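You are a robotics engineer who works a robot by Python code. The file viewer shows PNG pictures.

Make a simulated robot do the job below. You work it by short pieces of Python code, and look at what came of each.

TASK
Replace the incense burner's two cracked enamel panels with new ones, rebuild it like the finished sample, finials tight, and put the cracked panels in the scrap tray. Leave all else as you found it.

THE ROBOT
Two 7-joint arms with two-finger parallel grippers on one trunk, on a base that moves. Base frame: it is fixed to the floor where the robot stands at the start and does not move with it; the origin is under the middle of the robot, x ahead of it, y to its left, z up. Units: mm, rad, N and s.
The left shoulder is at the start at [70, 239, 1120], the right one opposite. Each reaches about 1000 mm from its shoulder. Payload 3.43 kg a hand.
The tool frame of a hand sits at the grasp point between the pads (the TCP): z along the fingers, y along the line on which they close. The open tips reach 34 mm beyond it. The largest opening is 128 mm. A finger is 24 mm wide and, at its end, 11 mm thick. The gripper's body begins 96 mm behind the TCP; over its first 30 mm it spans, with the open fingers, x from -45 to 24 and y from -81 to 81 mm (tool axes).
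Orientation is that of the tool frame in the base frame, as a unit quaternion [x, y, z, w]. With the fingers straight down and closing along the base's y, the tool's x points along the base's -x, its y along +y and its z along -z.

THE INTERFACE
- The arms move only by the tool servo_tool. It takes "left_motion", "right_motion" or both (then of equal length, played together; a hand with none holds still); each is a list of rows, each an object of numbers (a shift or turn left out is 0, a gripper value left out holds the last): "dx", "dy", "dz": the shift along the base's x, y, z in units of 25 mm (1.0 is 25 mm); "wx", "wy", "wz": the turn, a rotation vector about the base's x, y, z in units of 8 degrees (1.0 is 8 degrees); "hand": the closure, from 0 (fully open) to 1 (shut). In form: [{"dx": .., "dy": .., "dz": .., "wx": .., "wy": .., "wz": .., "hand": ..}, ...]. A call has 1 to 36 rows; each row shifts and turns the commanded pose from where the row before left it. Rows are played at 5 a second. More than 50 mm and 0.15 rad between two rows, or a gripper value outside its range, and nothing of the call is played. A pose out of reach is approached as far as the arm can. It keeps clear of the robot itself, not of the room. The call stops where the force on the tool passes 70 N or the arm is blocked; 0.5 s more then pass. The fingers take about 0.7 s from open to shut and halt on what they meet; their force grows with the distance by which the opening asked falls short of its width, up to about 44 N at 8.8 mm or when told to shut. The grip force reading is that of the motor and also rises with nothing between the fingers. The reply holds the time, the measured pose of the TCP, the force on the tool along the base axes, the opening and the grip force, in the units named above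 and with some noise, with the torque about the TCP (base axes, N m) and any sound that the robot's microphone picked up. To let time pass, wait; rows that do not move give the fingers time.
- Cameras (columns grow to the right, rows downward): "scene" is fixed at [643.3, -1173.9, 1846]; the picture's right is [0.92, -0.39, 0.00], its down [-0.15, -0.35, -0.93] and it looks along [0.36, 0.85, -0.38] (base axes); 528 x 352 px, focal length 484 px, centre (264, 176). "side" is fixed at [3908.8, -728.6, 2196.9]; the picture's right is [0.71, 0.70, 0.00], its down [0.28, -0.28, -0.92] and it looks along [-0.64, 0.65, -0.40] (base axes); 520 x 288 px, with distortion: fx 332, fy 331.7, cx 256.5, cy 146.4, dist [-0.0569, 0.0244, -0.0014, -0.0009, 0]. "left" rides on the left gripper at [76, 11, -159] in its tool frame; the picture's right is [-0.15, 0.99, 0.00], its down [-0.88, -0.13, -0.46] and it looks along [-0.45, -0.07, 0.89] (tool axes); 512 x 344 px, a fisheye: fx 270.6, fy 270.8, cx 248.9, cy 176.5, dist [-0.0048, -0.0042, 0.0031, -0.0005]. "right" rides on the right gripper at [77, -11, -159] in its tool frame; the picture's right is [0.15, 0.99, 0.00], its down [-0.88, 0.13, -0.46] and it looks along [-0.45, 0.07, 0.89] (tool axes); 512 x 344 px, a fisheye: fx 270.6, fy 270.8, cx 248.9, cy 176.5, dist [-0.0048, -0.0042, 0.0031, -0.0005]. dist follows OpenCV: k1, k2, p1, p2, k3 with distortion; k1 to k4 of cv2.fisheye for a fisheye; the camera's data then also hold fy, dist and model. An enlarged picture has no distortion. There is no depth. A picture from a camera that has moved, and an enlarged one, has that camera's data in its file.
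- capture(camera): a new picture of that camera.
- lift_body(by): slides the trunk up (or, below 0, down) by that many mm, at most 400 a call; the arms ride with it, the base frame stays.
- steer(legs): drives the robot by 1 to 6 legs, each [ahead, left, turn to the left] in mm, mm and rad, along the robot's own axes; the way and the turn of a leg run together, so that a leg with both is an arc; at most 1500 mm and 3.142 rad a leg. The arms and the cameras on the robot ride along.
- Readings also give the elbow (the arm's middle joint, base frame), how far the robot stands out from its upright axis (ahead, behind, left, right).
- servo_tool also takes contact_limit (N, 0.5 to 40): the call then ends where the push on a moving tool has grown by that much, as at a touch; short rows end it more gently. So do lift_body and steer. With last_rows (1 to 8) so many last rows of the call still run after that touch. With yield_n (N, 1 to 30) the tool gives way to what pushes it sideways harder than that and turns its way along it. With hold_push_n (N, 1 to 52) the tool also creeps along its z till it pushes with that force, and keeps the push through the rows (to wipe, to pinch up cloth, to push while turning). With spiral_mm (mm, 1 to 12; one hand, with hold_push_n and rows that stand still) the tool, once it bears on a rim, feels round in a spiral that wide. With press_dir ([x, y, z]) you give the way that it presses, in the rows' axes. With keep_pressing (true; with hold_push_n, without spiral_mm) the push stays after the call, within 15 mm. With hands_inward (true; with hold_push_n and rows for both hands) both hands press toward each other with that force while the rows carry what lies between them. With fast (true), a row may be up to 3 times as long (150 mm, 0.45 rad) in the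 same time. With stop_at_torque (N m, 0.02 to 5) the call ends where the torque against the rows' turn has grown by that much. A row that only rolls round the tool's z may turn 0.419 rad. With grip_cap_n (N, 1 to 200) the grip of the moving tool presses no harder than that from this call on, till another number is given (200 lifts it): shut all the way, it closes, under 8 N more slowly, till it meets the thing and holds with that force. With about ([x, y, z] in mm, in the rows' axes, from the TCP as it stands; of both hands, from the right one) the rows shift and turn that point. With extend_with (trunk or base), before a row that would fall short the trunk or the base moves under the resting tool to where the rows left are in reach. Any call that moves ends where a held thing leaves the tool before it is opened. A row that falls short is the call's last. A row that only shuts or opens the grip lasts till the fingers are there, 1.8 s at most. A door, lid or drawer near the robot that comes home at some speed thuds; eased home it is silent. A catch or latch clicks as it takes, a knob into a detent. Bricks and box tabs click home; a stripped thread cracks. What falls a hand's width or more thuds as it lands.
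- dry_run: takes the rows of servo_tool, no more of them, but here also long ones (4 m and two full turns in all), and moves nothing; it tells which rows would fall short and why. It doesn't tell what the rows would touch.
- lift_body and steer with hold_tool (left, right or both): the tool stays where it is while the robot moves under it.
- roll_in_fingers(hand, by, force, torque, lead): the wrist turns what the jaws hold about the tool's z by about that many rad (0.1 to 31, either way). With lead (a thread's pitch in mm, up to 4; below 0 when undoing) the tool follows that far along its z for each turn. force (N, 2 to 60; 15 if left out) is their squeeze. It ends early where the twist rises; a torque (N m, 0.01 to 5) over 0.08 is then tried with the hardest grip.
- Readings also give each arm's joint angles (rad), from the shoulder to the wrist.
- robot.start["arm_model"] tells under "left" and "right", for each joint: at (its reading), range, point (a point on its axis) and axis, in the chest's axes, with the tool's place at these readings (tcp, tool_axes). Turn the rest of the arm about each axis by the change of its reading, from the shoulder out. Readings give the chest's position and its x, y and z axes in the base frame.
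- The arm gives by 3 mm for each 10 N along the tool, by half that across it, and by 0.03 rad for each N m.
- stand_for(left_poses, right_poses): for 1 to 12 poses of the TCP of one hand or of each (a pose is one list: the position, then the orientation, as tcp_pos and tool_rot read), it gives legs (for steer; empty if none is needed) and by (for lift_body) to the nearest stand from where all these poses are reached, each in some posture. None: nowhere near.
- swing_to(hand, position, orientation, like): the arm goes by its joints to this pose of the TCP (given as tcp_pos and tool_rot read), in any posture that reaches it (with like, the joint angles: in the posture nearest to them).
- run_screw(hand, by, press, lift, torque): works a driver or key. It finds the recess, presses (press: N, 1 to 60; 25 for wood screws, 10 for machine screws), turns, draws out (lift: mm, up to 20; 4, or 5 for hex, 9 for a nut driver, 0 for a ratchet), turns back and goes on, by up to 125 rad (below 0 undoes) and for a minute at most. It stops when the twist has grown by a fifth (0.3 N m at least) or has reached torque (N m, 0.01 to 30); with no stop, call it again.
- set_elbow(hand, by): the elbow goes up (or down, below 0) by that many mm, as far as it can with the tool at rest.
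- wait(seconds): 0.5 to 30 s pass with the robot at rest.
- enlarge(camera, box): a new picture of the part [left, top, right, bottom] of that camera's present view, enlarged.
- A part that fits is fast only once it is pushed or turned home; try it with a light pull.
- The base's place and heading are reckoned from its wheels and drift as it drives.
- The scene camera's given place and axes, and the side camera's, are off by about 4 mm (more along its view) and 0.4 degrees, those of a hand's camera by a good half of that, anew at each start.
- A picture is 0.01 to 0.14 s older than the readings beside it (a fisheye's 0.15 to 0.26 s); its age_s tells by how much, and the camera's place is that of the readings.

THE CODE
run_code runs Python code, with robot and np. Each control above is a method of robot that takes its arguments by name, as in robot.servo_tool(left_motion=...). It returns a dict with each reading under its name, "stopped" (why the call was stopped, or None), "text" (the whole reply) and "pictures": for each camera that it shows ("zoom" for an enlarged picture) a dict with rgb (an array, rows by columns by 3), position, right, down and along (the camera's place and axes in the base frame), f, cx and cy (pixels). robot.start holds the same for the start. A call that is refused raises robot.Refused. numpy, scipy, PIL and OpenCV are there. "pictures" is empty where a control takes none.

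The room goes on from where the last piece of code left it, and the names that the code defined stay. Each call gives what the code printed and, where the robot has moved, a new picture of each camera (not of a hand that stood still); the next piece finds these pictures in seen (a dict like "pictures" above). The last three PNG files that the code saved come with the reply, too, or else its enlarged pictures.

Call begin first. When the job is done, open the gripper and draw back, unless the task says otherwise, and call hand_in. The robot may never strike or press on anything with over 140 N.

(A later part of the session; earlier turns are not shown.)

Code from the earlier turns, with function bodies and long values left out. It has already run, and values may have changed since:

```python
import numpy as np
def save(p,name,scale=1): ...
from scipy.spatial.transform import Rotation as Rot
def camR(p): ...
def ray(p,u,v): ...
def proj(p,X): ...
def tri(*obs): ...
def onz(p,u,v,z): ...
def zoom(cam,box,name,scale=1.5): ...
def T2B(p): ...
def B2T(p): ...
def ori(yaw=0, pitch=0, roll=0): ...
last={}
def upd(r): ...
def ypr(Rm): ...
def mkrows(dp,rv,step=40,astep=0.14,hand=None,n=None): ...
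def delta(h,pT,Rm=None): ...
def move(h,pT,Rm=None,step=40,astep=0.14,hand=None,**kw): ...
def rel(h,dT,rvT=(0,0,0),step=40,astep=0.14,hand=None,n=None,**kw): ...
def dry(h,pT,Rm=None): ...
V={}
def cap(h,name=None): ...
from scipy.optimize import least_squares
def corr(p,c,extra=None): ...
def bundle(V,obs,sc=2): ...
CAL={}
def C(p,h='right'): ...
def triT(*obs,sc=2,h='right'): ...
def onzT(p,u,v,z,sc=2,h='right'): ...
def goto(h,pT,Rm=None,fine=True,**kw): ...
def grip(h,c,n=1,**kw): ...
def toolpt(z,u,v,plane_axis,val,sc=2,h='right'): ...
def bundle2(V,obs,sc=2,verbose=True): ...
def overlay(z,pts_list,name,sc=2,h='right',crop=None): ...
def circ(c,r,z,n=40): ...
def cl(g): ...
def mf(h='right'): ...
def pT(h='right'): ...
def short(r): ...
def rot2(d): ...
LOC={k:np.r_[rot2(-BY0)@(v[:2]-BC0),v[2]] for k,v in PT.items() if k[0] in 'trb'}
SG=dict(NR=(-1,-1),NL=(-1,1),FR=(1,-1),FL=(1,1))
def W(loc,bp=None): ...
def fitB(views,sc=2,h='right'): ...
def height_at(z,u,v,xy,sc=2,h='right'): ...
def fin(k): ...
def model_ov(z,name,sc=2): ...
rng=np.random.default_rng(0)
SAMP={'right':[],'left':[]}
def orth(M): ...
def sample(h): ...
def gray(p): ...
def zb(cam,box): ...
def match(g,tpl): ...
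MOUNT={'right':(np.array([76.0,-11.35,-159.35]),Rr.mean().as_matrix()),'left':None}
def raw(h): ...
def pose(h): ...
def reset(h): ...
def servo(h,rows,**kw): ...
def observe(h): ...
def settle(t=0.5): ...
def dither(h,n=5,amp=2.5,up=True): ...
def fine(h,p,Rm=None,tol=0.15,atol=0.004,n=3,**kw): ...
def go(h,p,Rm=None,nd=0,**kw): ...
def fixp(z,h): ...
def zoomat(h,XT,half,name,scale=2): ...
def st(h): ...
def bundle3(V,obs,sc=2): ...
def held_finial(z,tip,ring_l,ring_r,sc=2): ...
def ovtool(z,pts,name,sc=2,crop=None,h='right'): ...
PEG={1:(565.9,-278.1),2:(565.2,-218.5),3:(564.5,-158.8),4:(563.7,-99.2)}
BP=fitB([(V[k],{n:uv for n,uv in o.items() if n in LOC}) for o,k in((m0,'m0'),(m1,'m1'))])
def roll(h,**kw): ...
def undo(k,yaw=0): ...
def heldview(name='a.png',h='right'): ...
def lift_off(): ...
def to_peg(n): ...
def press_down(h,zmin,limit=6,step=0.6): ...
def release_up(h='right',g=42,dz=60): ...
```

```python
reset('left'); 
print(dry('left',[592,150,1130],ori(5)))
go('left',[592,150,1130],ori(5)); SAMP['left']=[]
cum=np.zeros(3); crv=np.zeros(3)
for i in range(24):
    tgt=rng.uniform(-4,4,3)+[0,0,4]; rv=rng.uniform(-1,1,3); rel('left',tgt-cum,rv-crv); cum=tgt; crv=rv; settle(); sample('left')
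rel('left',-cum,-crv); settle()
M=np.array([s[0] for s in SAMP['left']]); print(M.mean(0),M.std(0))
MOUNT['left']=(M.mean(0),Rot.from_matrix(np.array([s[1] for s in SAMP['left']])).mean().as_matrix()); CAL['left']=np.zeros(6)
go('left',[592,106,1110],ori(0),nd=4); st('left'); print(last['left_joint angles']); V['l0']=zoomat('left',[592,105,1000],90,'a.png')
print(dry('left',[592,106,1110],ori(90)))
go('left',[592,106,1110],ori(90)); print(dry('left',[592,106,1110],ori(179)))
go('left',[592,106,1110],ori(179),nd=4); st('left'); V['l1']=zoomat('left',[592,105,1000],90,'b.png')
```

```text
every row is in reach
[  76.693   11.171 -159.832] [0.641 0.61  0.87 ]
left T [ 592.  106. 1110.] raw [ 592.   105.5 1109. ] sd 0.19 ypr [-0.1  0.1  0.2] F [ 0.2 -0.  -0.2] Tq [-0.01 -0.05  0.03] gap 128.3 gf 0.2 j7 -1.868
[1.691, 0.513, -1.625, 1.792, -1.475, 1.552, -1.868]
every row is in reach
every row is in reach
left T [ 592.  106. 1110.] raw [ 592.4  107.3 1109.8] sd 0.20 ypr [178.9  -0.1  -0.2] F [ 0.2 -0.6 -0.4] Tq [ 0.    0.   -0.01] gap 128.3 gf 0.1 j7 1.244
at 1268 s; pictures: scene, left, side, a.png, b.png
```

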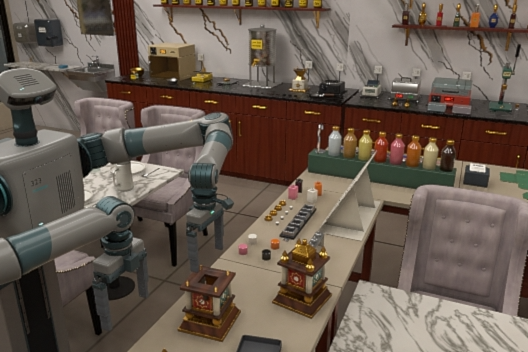

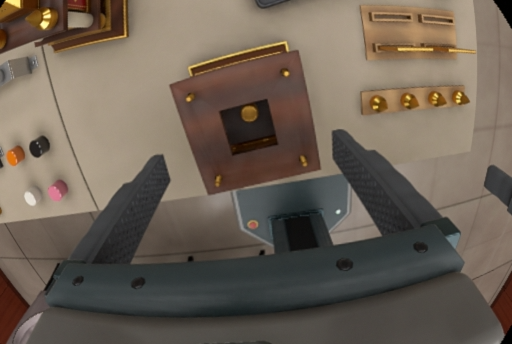

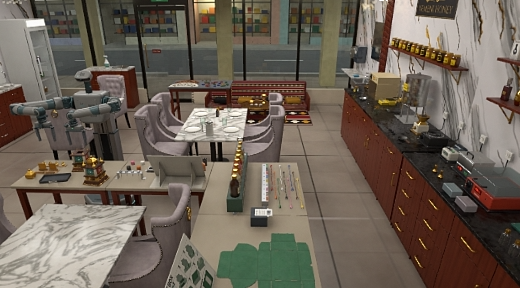

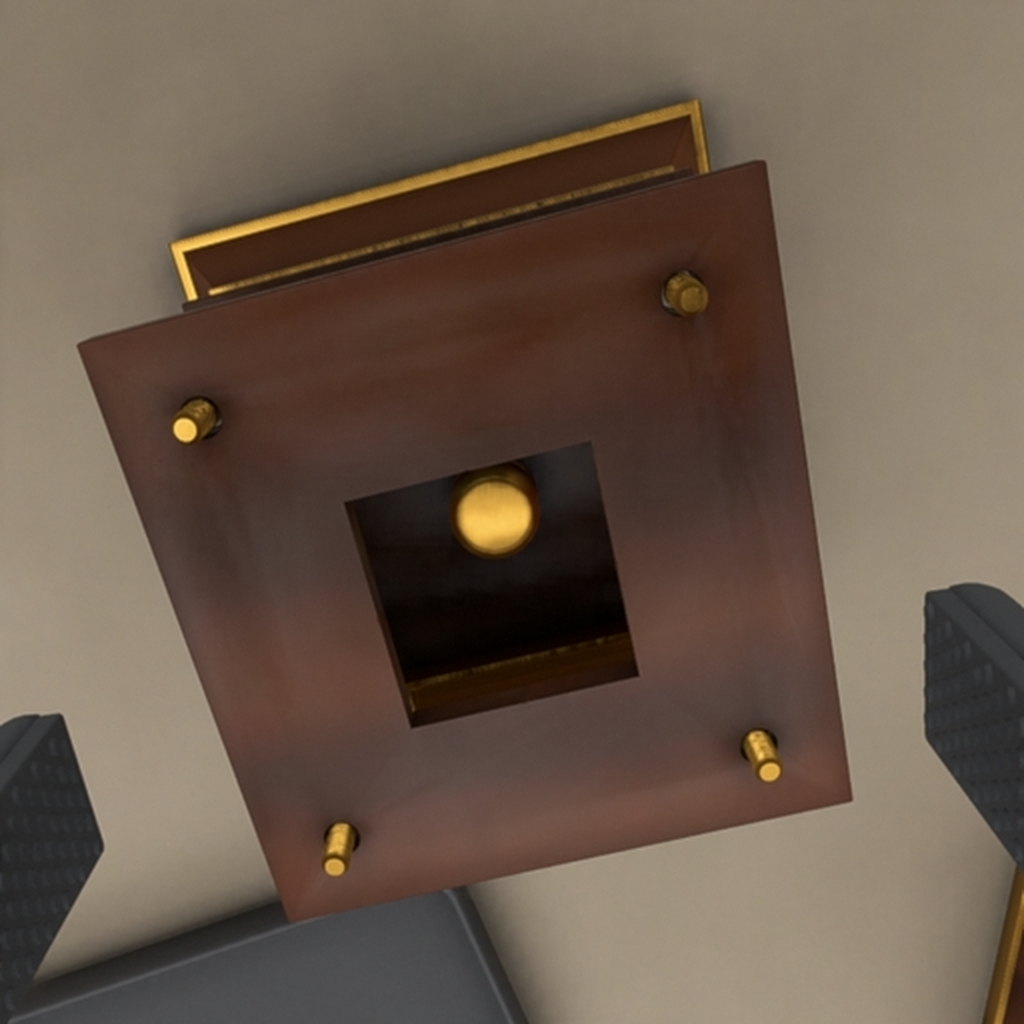

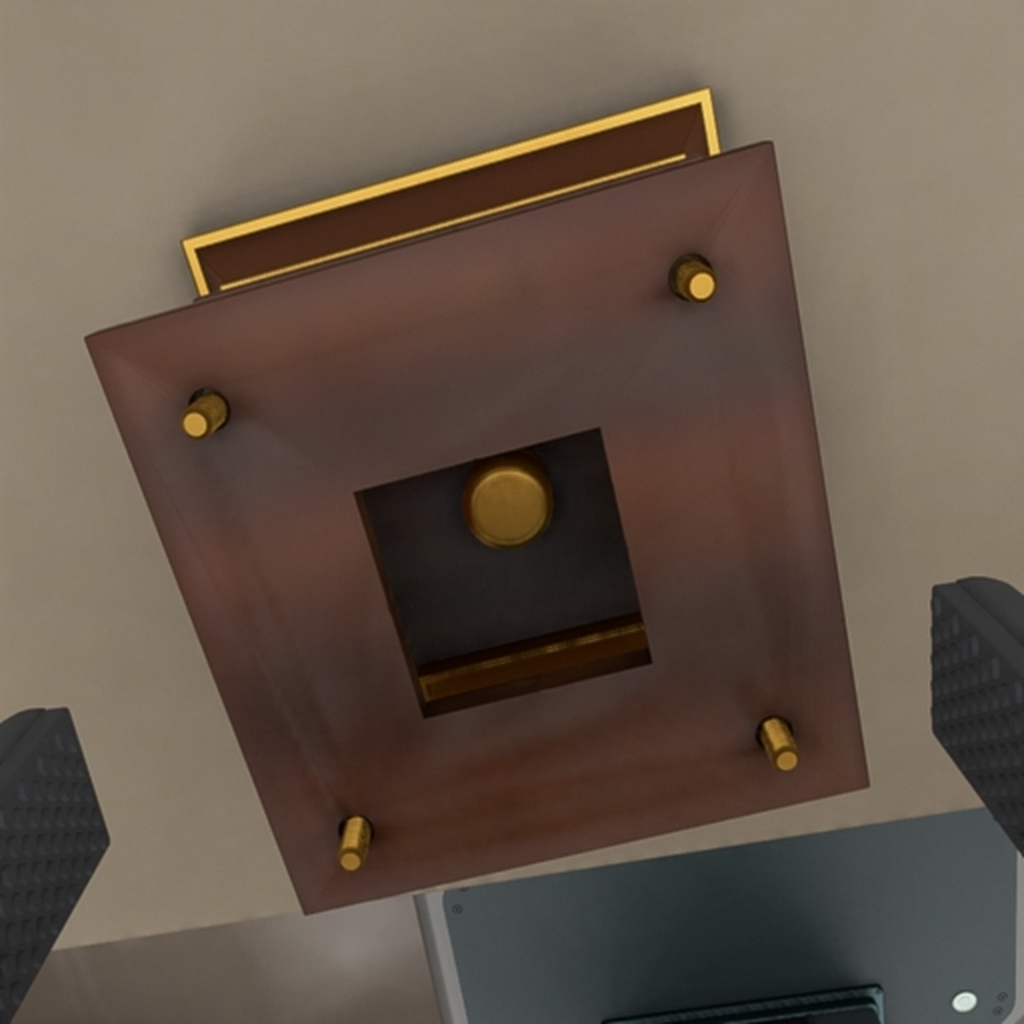

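```python
for k,s in SG.items():
    LOC['s'+k]=np.array([45.9*s[0],45.9*s[1],1019.0]); LOC['h'+k]=np.array([24.4*s[0],24.4*s[1],1005.2])
    LOC['t'+k]=np.array([45.9*s[0],45.9*s[1],1047.5]); LOC['r'+k]=np.array([63.7*s[0],63.7*s[1],1005.2]); LOC['b'+k]=np.array([74.7*s[0],74.7*s[1],860.0])
l0=dict(rNR=(78,347),rNL=(766,162),rFR=(290,922),rFL=(852,800),bNR=(169,245),bNL=(698,100),sNR=(186,430),sNL=(692,299),sFR=(335,865),sFL=(769,771),hNR=(345,503),hNL=(591,442),hFR=(411,728),hFL=(639,676))
l1=dict(rFL=(85,339),rFR=(773,142),rNL=(305,915),rNR=(870,786),bFL=(181,242),bFR=(709,89),sFL=(196,424),sFR=(701,286),sNL=(351,860),sNR=(786,760),hFL=(354,492),hFR=(600,428),hNL=(423,718),hNR=(653,663))
def res(x):
    out=[x[:3]/2.5,x[3:6]/0.005,x[12:15]/0.3,x[15:18]/0.001,x[18:21]/0.3,x[21:24]/0.001]
    for z,o,e in((V['l0'],l0,x[12:18]),(V['l1'],l1,x[18:24])):
        q=corr(z,x[:6],e)
        for k,uv in o.items(): out.append((proj(q,T2B(W(LOC[k],x[6:9] if k[0] in 'sb' else x[9:12])))[0]*2-np.array(uv))/1.2)
    return np.concatenate(out)
s=least_squares(res,np.r_[np.zeros(6),BP,BP,np.zeros(12)],x_scale='jac'); print(s.x[:3],np.degrees(s.x[3:6]),s.x[6:9],s.x[9:12],np.sqrt(np.mean(s.fun**2)),s.x[12:])
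CAL['left']=s.x[:6]; BPL=s.x[6:9].copy(); RPL=s.x[9:12].copy(); print(BP)
```

```text
[-0.85  -3.262  5.18 ] [0.164 0.21  0.127] [592.409 105.625   4.966] [592.786 105.757   5.01 ] 0.5769669943610819 [-0.006  0.066 -0.137  0.     0.     0.    -0.006 -0.113  0.212  0.    -0.    -0.   ]
[592.092 105.385   5.243]
at 1268 s; pictures: none, as the robot has not moved
```

```python
print('centre post',triT((V['l0'],496,514),(V['l1'],508,505),h='left'))
G=W([0,44.05],RPL)
go('left',[*G,1110],ori(90),hand=cl(56)); go('left',[*G,1070],ori(RPL[2]),nd=3)
ok=go('left',[*G,1025],ori(RPL[2]),step=3,contact_limit=5); st('left')
z=zoomat('left',[*W([0,10],RPL),1000],100,'a.png')
z2=zoom('scene',[170,245,250,315],'b.png',2)
```

```text
centre post (array([592.5, 105.7, 942.7]), [0.2, 0.2])
left T [ 588.9  149.6 1025. ] raw [ 589.4  150.9 1024.7] sd 0.24 ypr [ 5.2 -0.1 -0. ] F [ 0.4 -0.4  0. ] Tq [ 0.03 -0.01 -0.02] gap 56.2 gf 0.1 j7 -1.822
at 1296 s; pictures: scene, left, side, a.png, b.png
```

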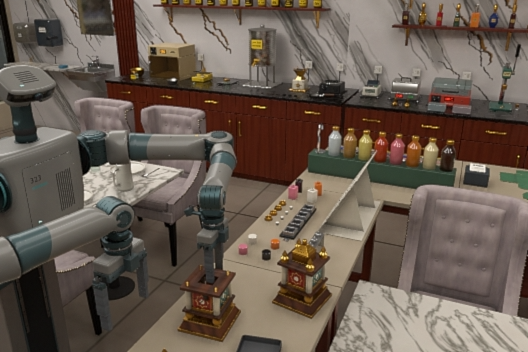

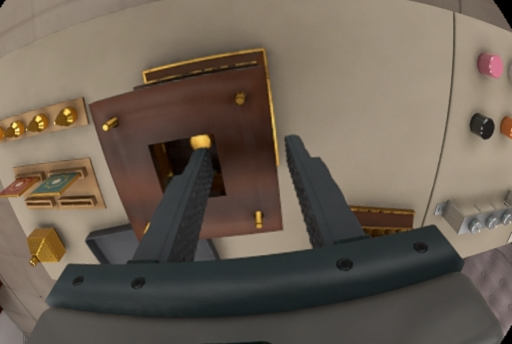

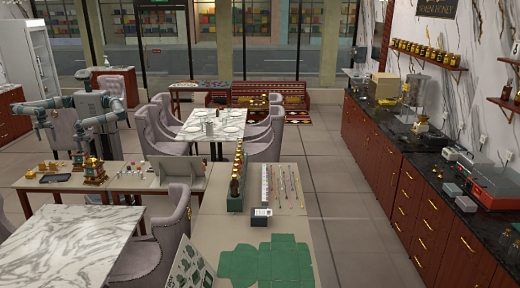

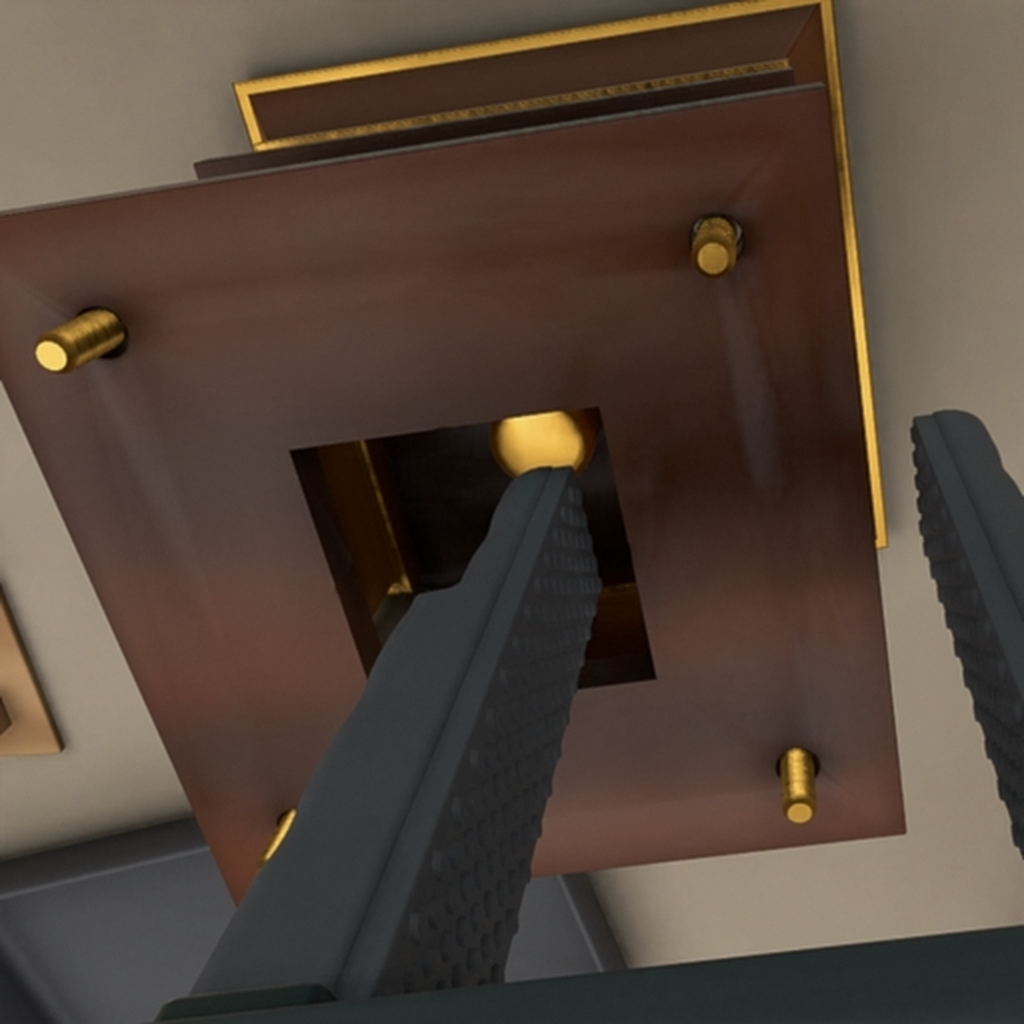

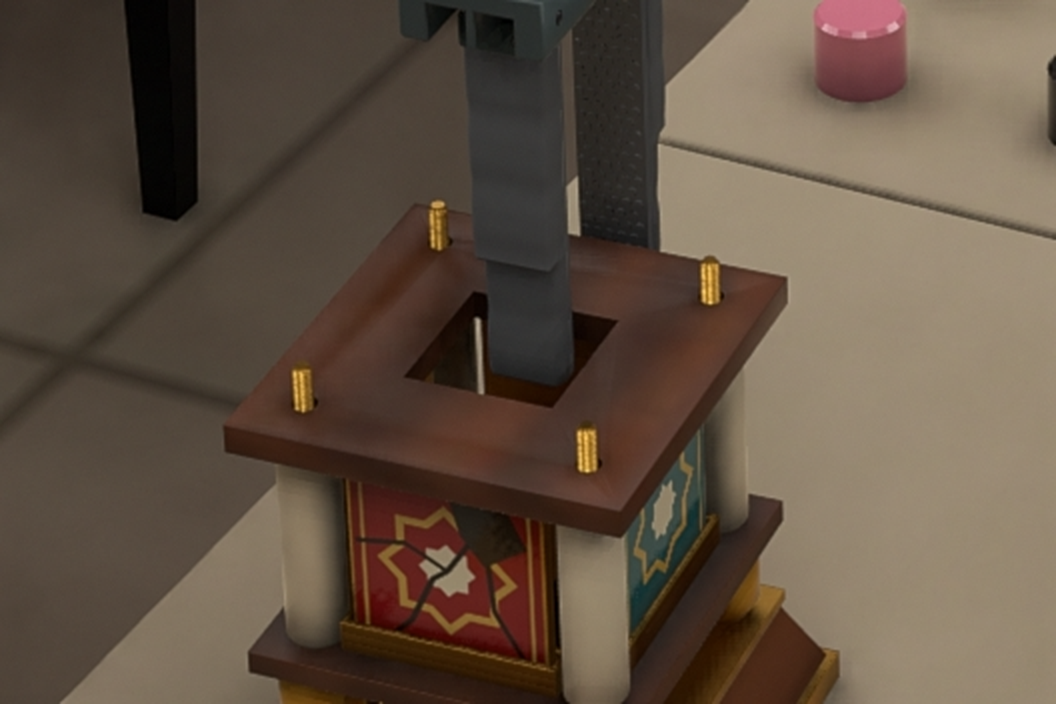

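```python
rel('left',[0,0,-4],step=1,contact_limit=5); settle()
grip('left',1.0,grip_cap_n=15); settle(1); st('left')
grip('left',1.0,grip_cap_n=200); settle(1); st('left')
ROOF_P=pT('left').copy(); ROOF_R=pose('left')[1].copy()
RBOX=[80,60,290,270]
V['roof0']=fixp(zoom('left',RBOX,'a.png',2),'left')
r=rel('left',[0,0,6],step=0.6,contact_limit=6); settle(1); st('left')
V['roof1']=fixp(zoom('left',RBOX,'b.png',2),'left')
z2=zoom('scene',[170,245,250,315],'c.png',2)
```

```text
left T [ 589.2  149.7 1021.2] raw [ 590.1  149.6 1021.4] sd 0.22 ypr [ 5.2  0.2 -0.2] F [ 0.1 -0.   0.2] Tq [ 0.02 -0.03  0.01] gap 38.8 gf 12.8 j7 -1.819
left T [ 589.2  149.7 1021.2] raw [ 590.1  149.8 1021.4] sd 0.22 ypr [ 5.2  0.2 -0.2] F [-0.1 -0.2 -0.3] Tq [-0.04 -0.02  0.  ] gap 38.6 gf 42.0 j7 -1.82
left T [ 589.1  150.  1027.2] raw [ 588.2  151.7 1028.1] sd 0.20 ypr [ 5.2  0.1 -0.1] F [ 0.  -0.7 -1.3] Tq [ 0.06  0.   -0.03] gap 38.6 gf 42.3 j7 -1.82
at 1305 s; pictures: scene, left, side, a.png, b.png, c.png
```

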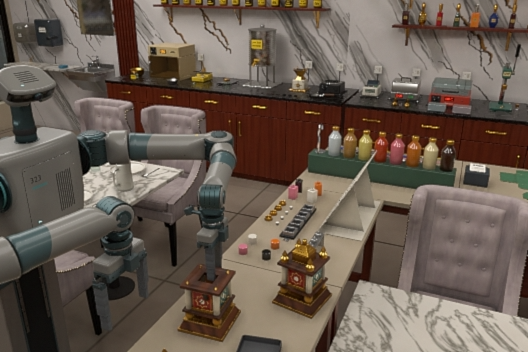

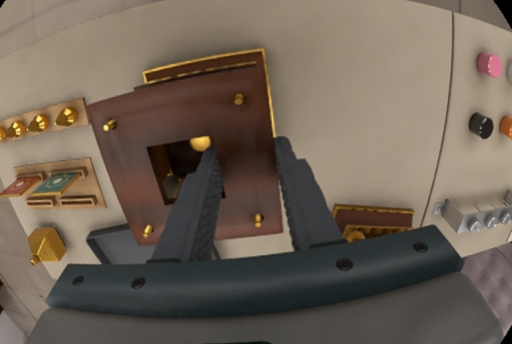

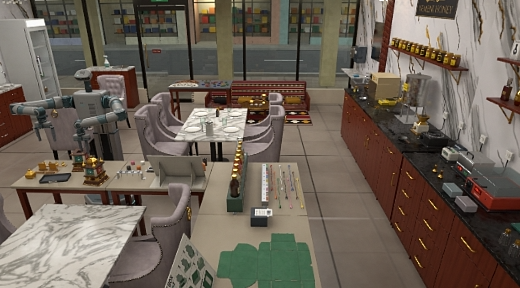

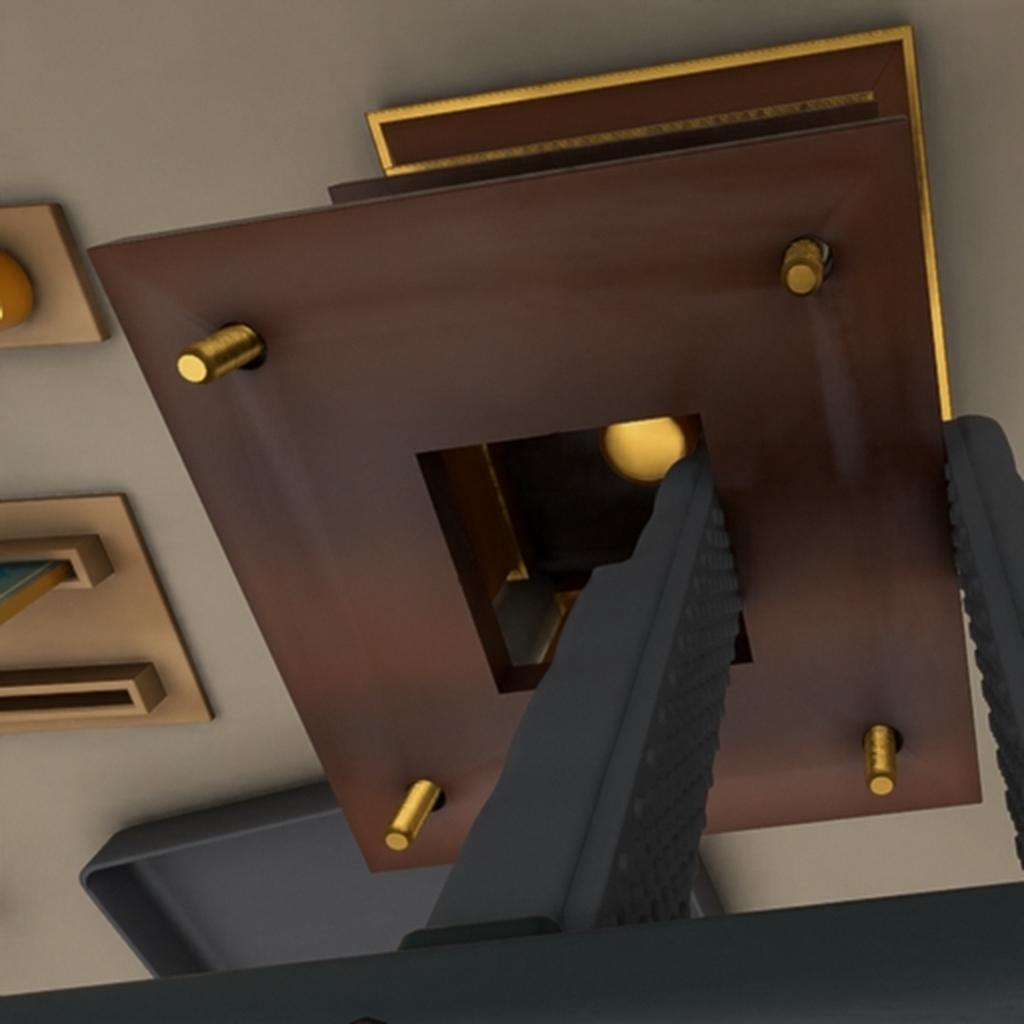

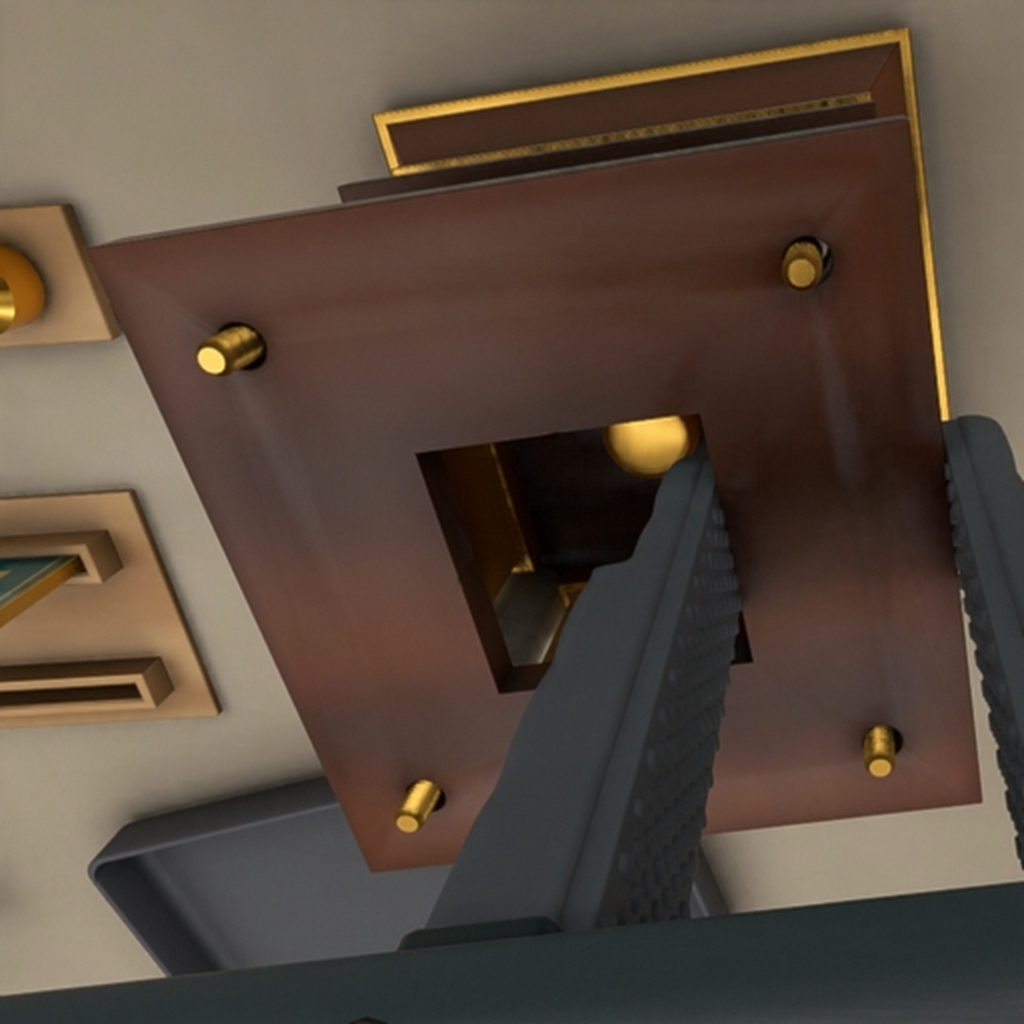

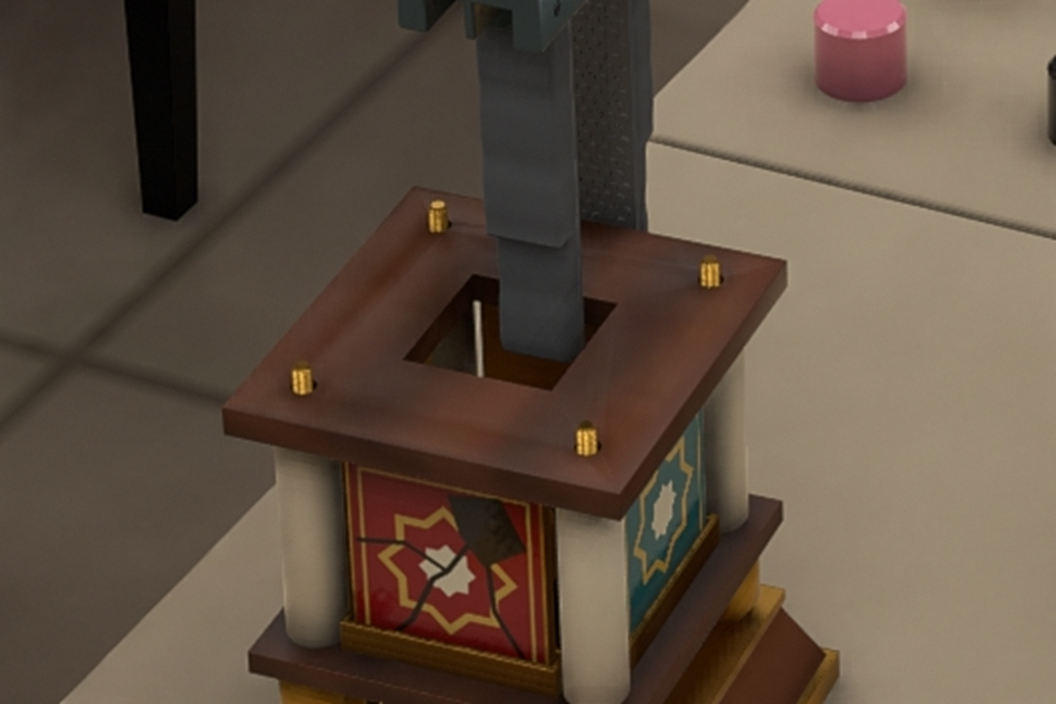

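```python
rel('left',[0,-0.4,0]); settle()
r=rel('left',[0,0,8],step=0.8,contact_limit=5); settle(); st('left')
V['roof14']=fixp(zoom('left',RBOX,'a.png',2),'left')
if not r['stopped']:
    r=rel('left',[0,0,13],step=0.8,contact_limit=5); settle(); st('left')
    V['roof27']=fixp(zoom('left',RBOX,'b.png',2),'left')
if not r['stopped']:
    r=rel('left',[0,0,50],step=4,contact_limit=5); settle(); st('left')
z2=zoom('scene',[170,235,250,315],'c.png',2)
```

```text
left T [ 589.2  149.6 1035.2] raw [ 590.4  149.7 1035.8] sd 0.20 ypr [ 5.2  0.1 -0.1] F [-0.1 -0.  -0.9] Tq [ 0.04 -0.01  0.  ] gap 38.6 gf 42.2 j7 -1.819
left T [ 589.3  149.7 1048.2] raw [ 588.4  150.3 1048.7] sd 0.20 ypr [ 5.2  0.1 -0.1] F [ 0.2  0.4 -0.9] Tq [ 0.03  0.04 -0.02] gap 38.6 gf 42.0 j7 -1.82
left T [ 589.2  149.7 1098.2] raw [ 588.9  150.  1098.1] sd 0.22 ypr [ 5.2  0.1 -0.1] F [ 0.1 -0.4 -1.4] Tq [0.06 0.02 0.01] gap 38.6 gf 42.4 j7 -1.822
at 1317 s; pictures: scene, left, side, a.png, b.png, c.png
```

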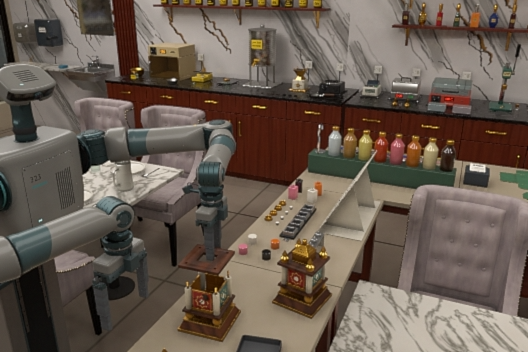

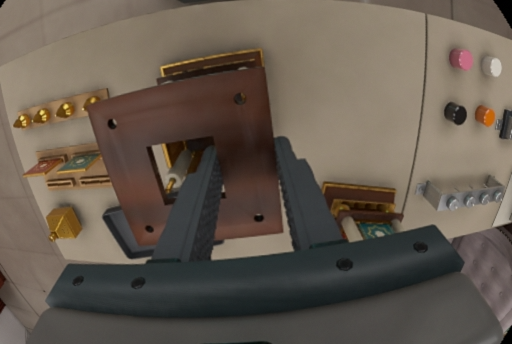

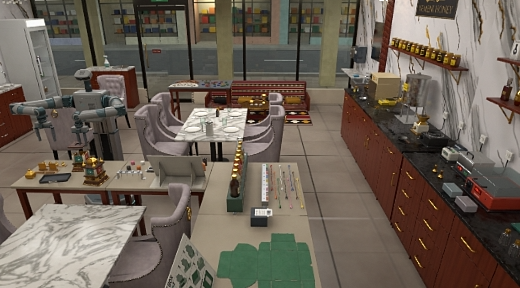

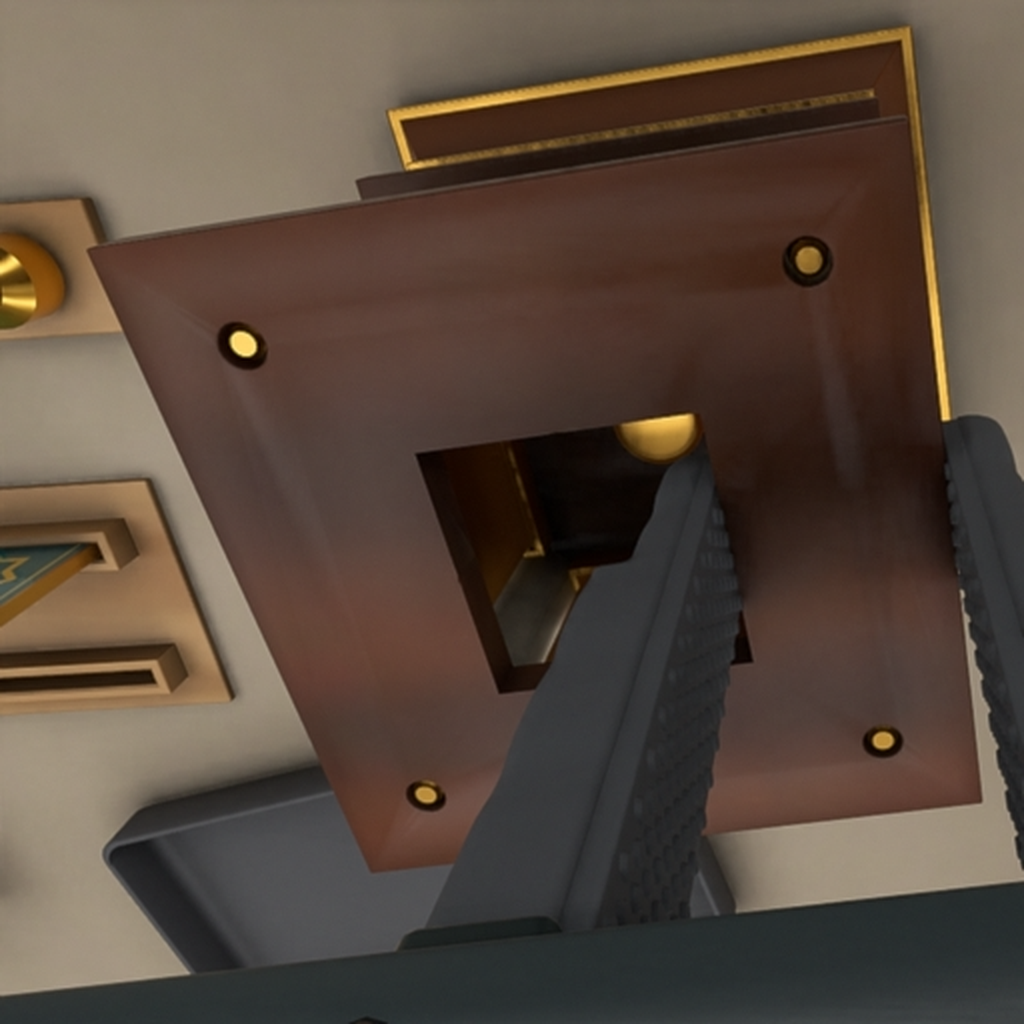

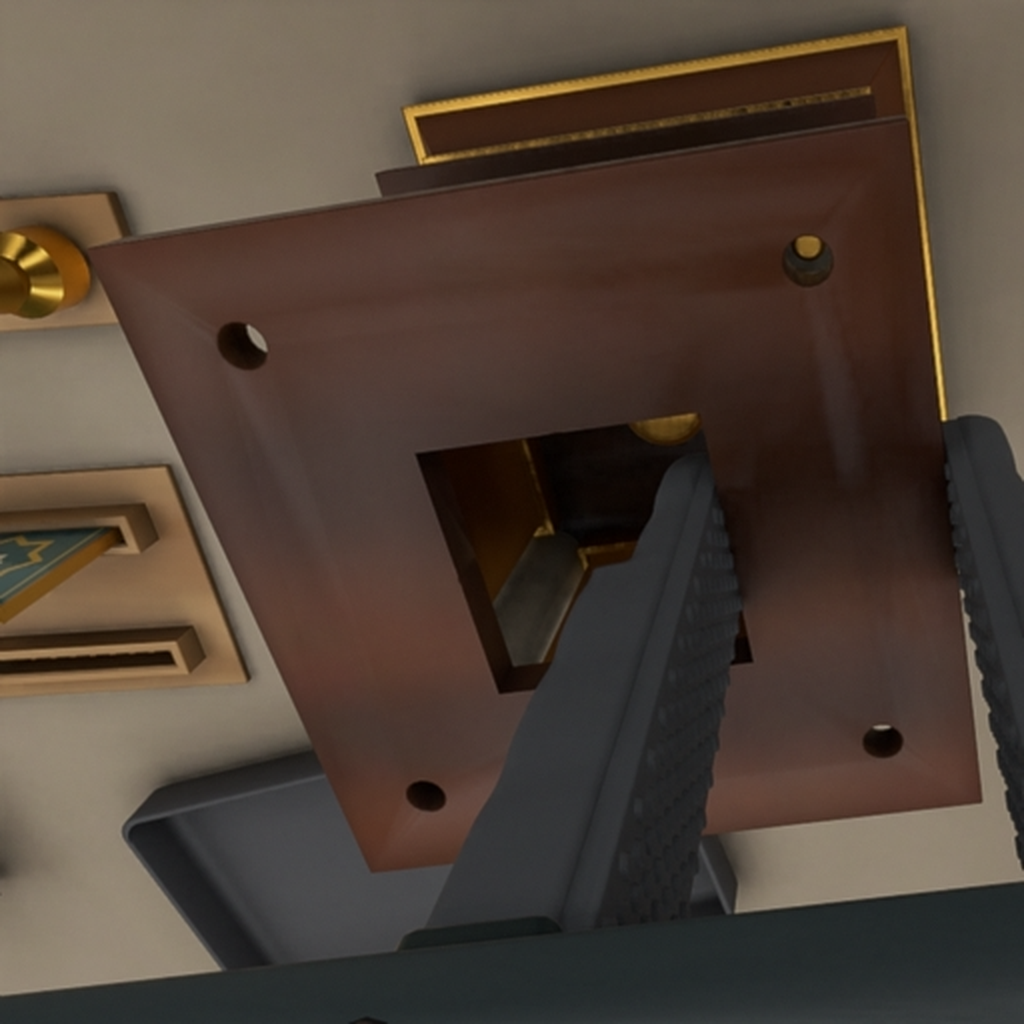

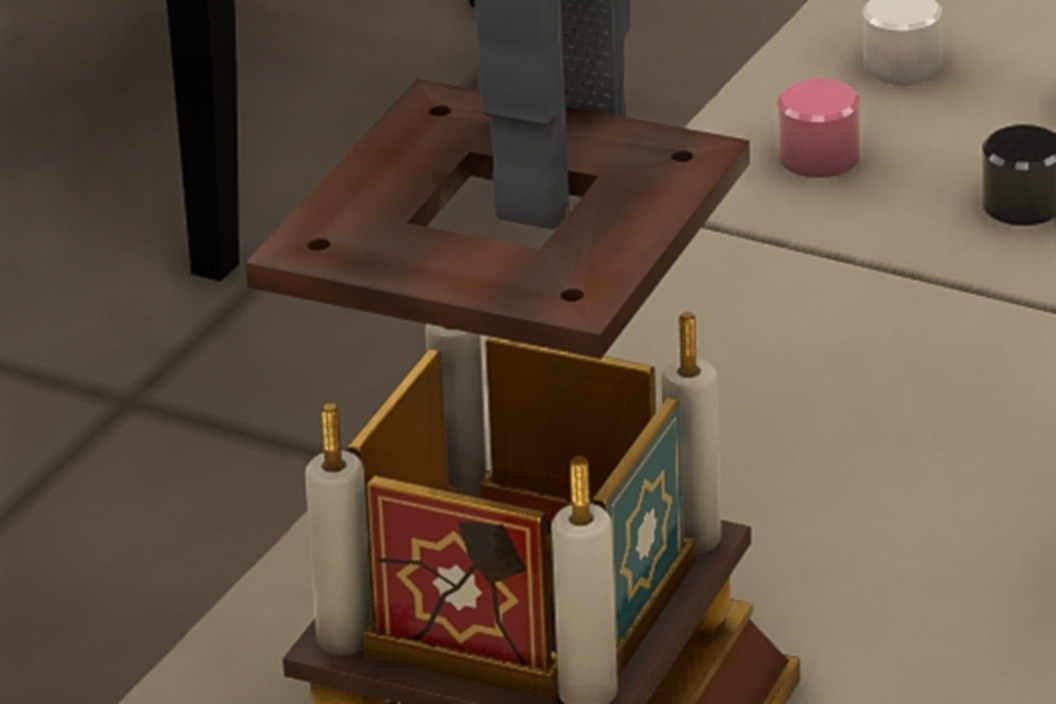

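```python
ROOF_P=np.array([589.2,149.6,1021.2])
go('left',[589,160,1130],ROOF_R,step=15); go('left',[520,410,1130],ROOF_R,step=25); st('left')
go('right',[592,105,1100],ori(0),nd=4); st('right'); V['o0']=zoomat('right',[592,105,975],80,'a.png')
go('right',[592,105,1100],ori(-90),nd=4); st('right'); V['o90']=zoomat('right',[592,105,975],80,'b.png')
go('right',[592,105,1100],ori(-179),nd=4); st('right'); V['o180']=zoomat('right',[592,105,975],80,'c.png')
```

```text
left T [ 520.  410. 1130.] raw [ 519.8  409.5 1131.7] sd 0.38 ypr [ 5.2  0.2 -0.4] F [ 0.5 -0.2 -1. ] Tq [0.04 0.03 0.  ] gap 38.6 gf 42.0 j7 -2.26
right T [ 592.  105. 1100.] raw [ 592.4  103.6 1100.4] sd 0.20 ypr [-0.3 -0.2  0.2] F [-0.1  0.3 -0.4] Tq [-0.02  0.01 -0.03] gap 128.1 gf 0.0 j7 -1.74
right T [ 592.  105. 1100.] raw [ 592.8  104.4 1099.5] sd 0.20 ypr [-90.2  -0.3   0.1] F [-0.1 -0.2 -0.1] Tq [0.04 0.01 0.03] gap 128.1 gf 0.1 j7 -0.164
right T [ 592.  105. 1100.] raw [ 590.9  104.6 1101.5] sd 0.20 ypr [-179.     0.2   -0.1] F [-0.2  0.2  0.2] Tq [-0.    0.01 -0.02] gap 128.1 gf 0.0 j7 1.384
at 1366 s; pictures: scene, right, left, side, a.png, b.png, c.png
```

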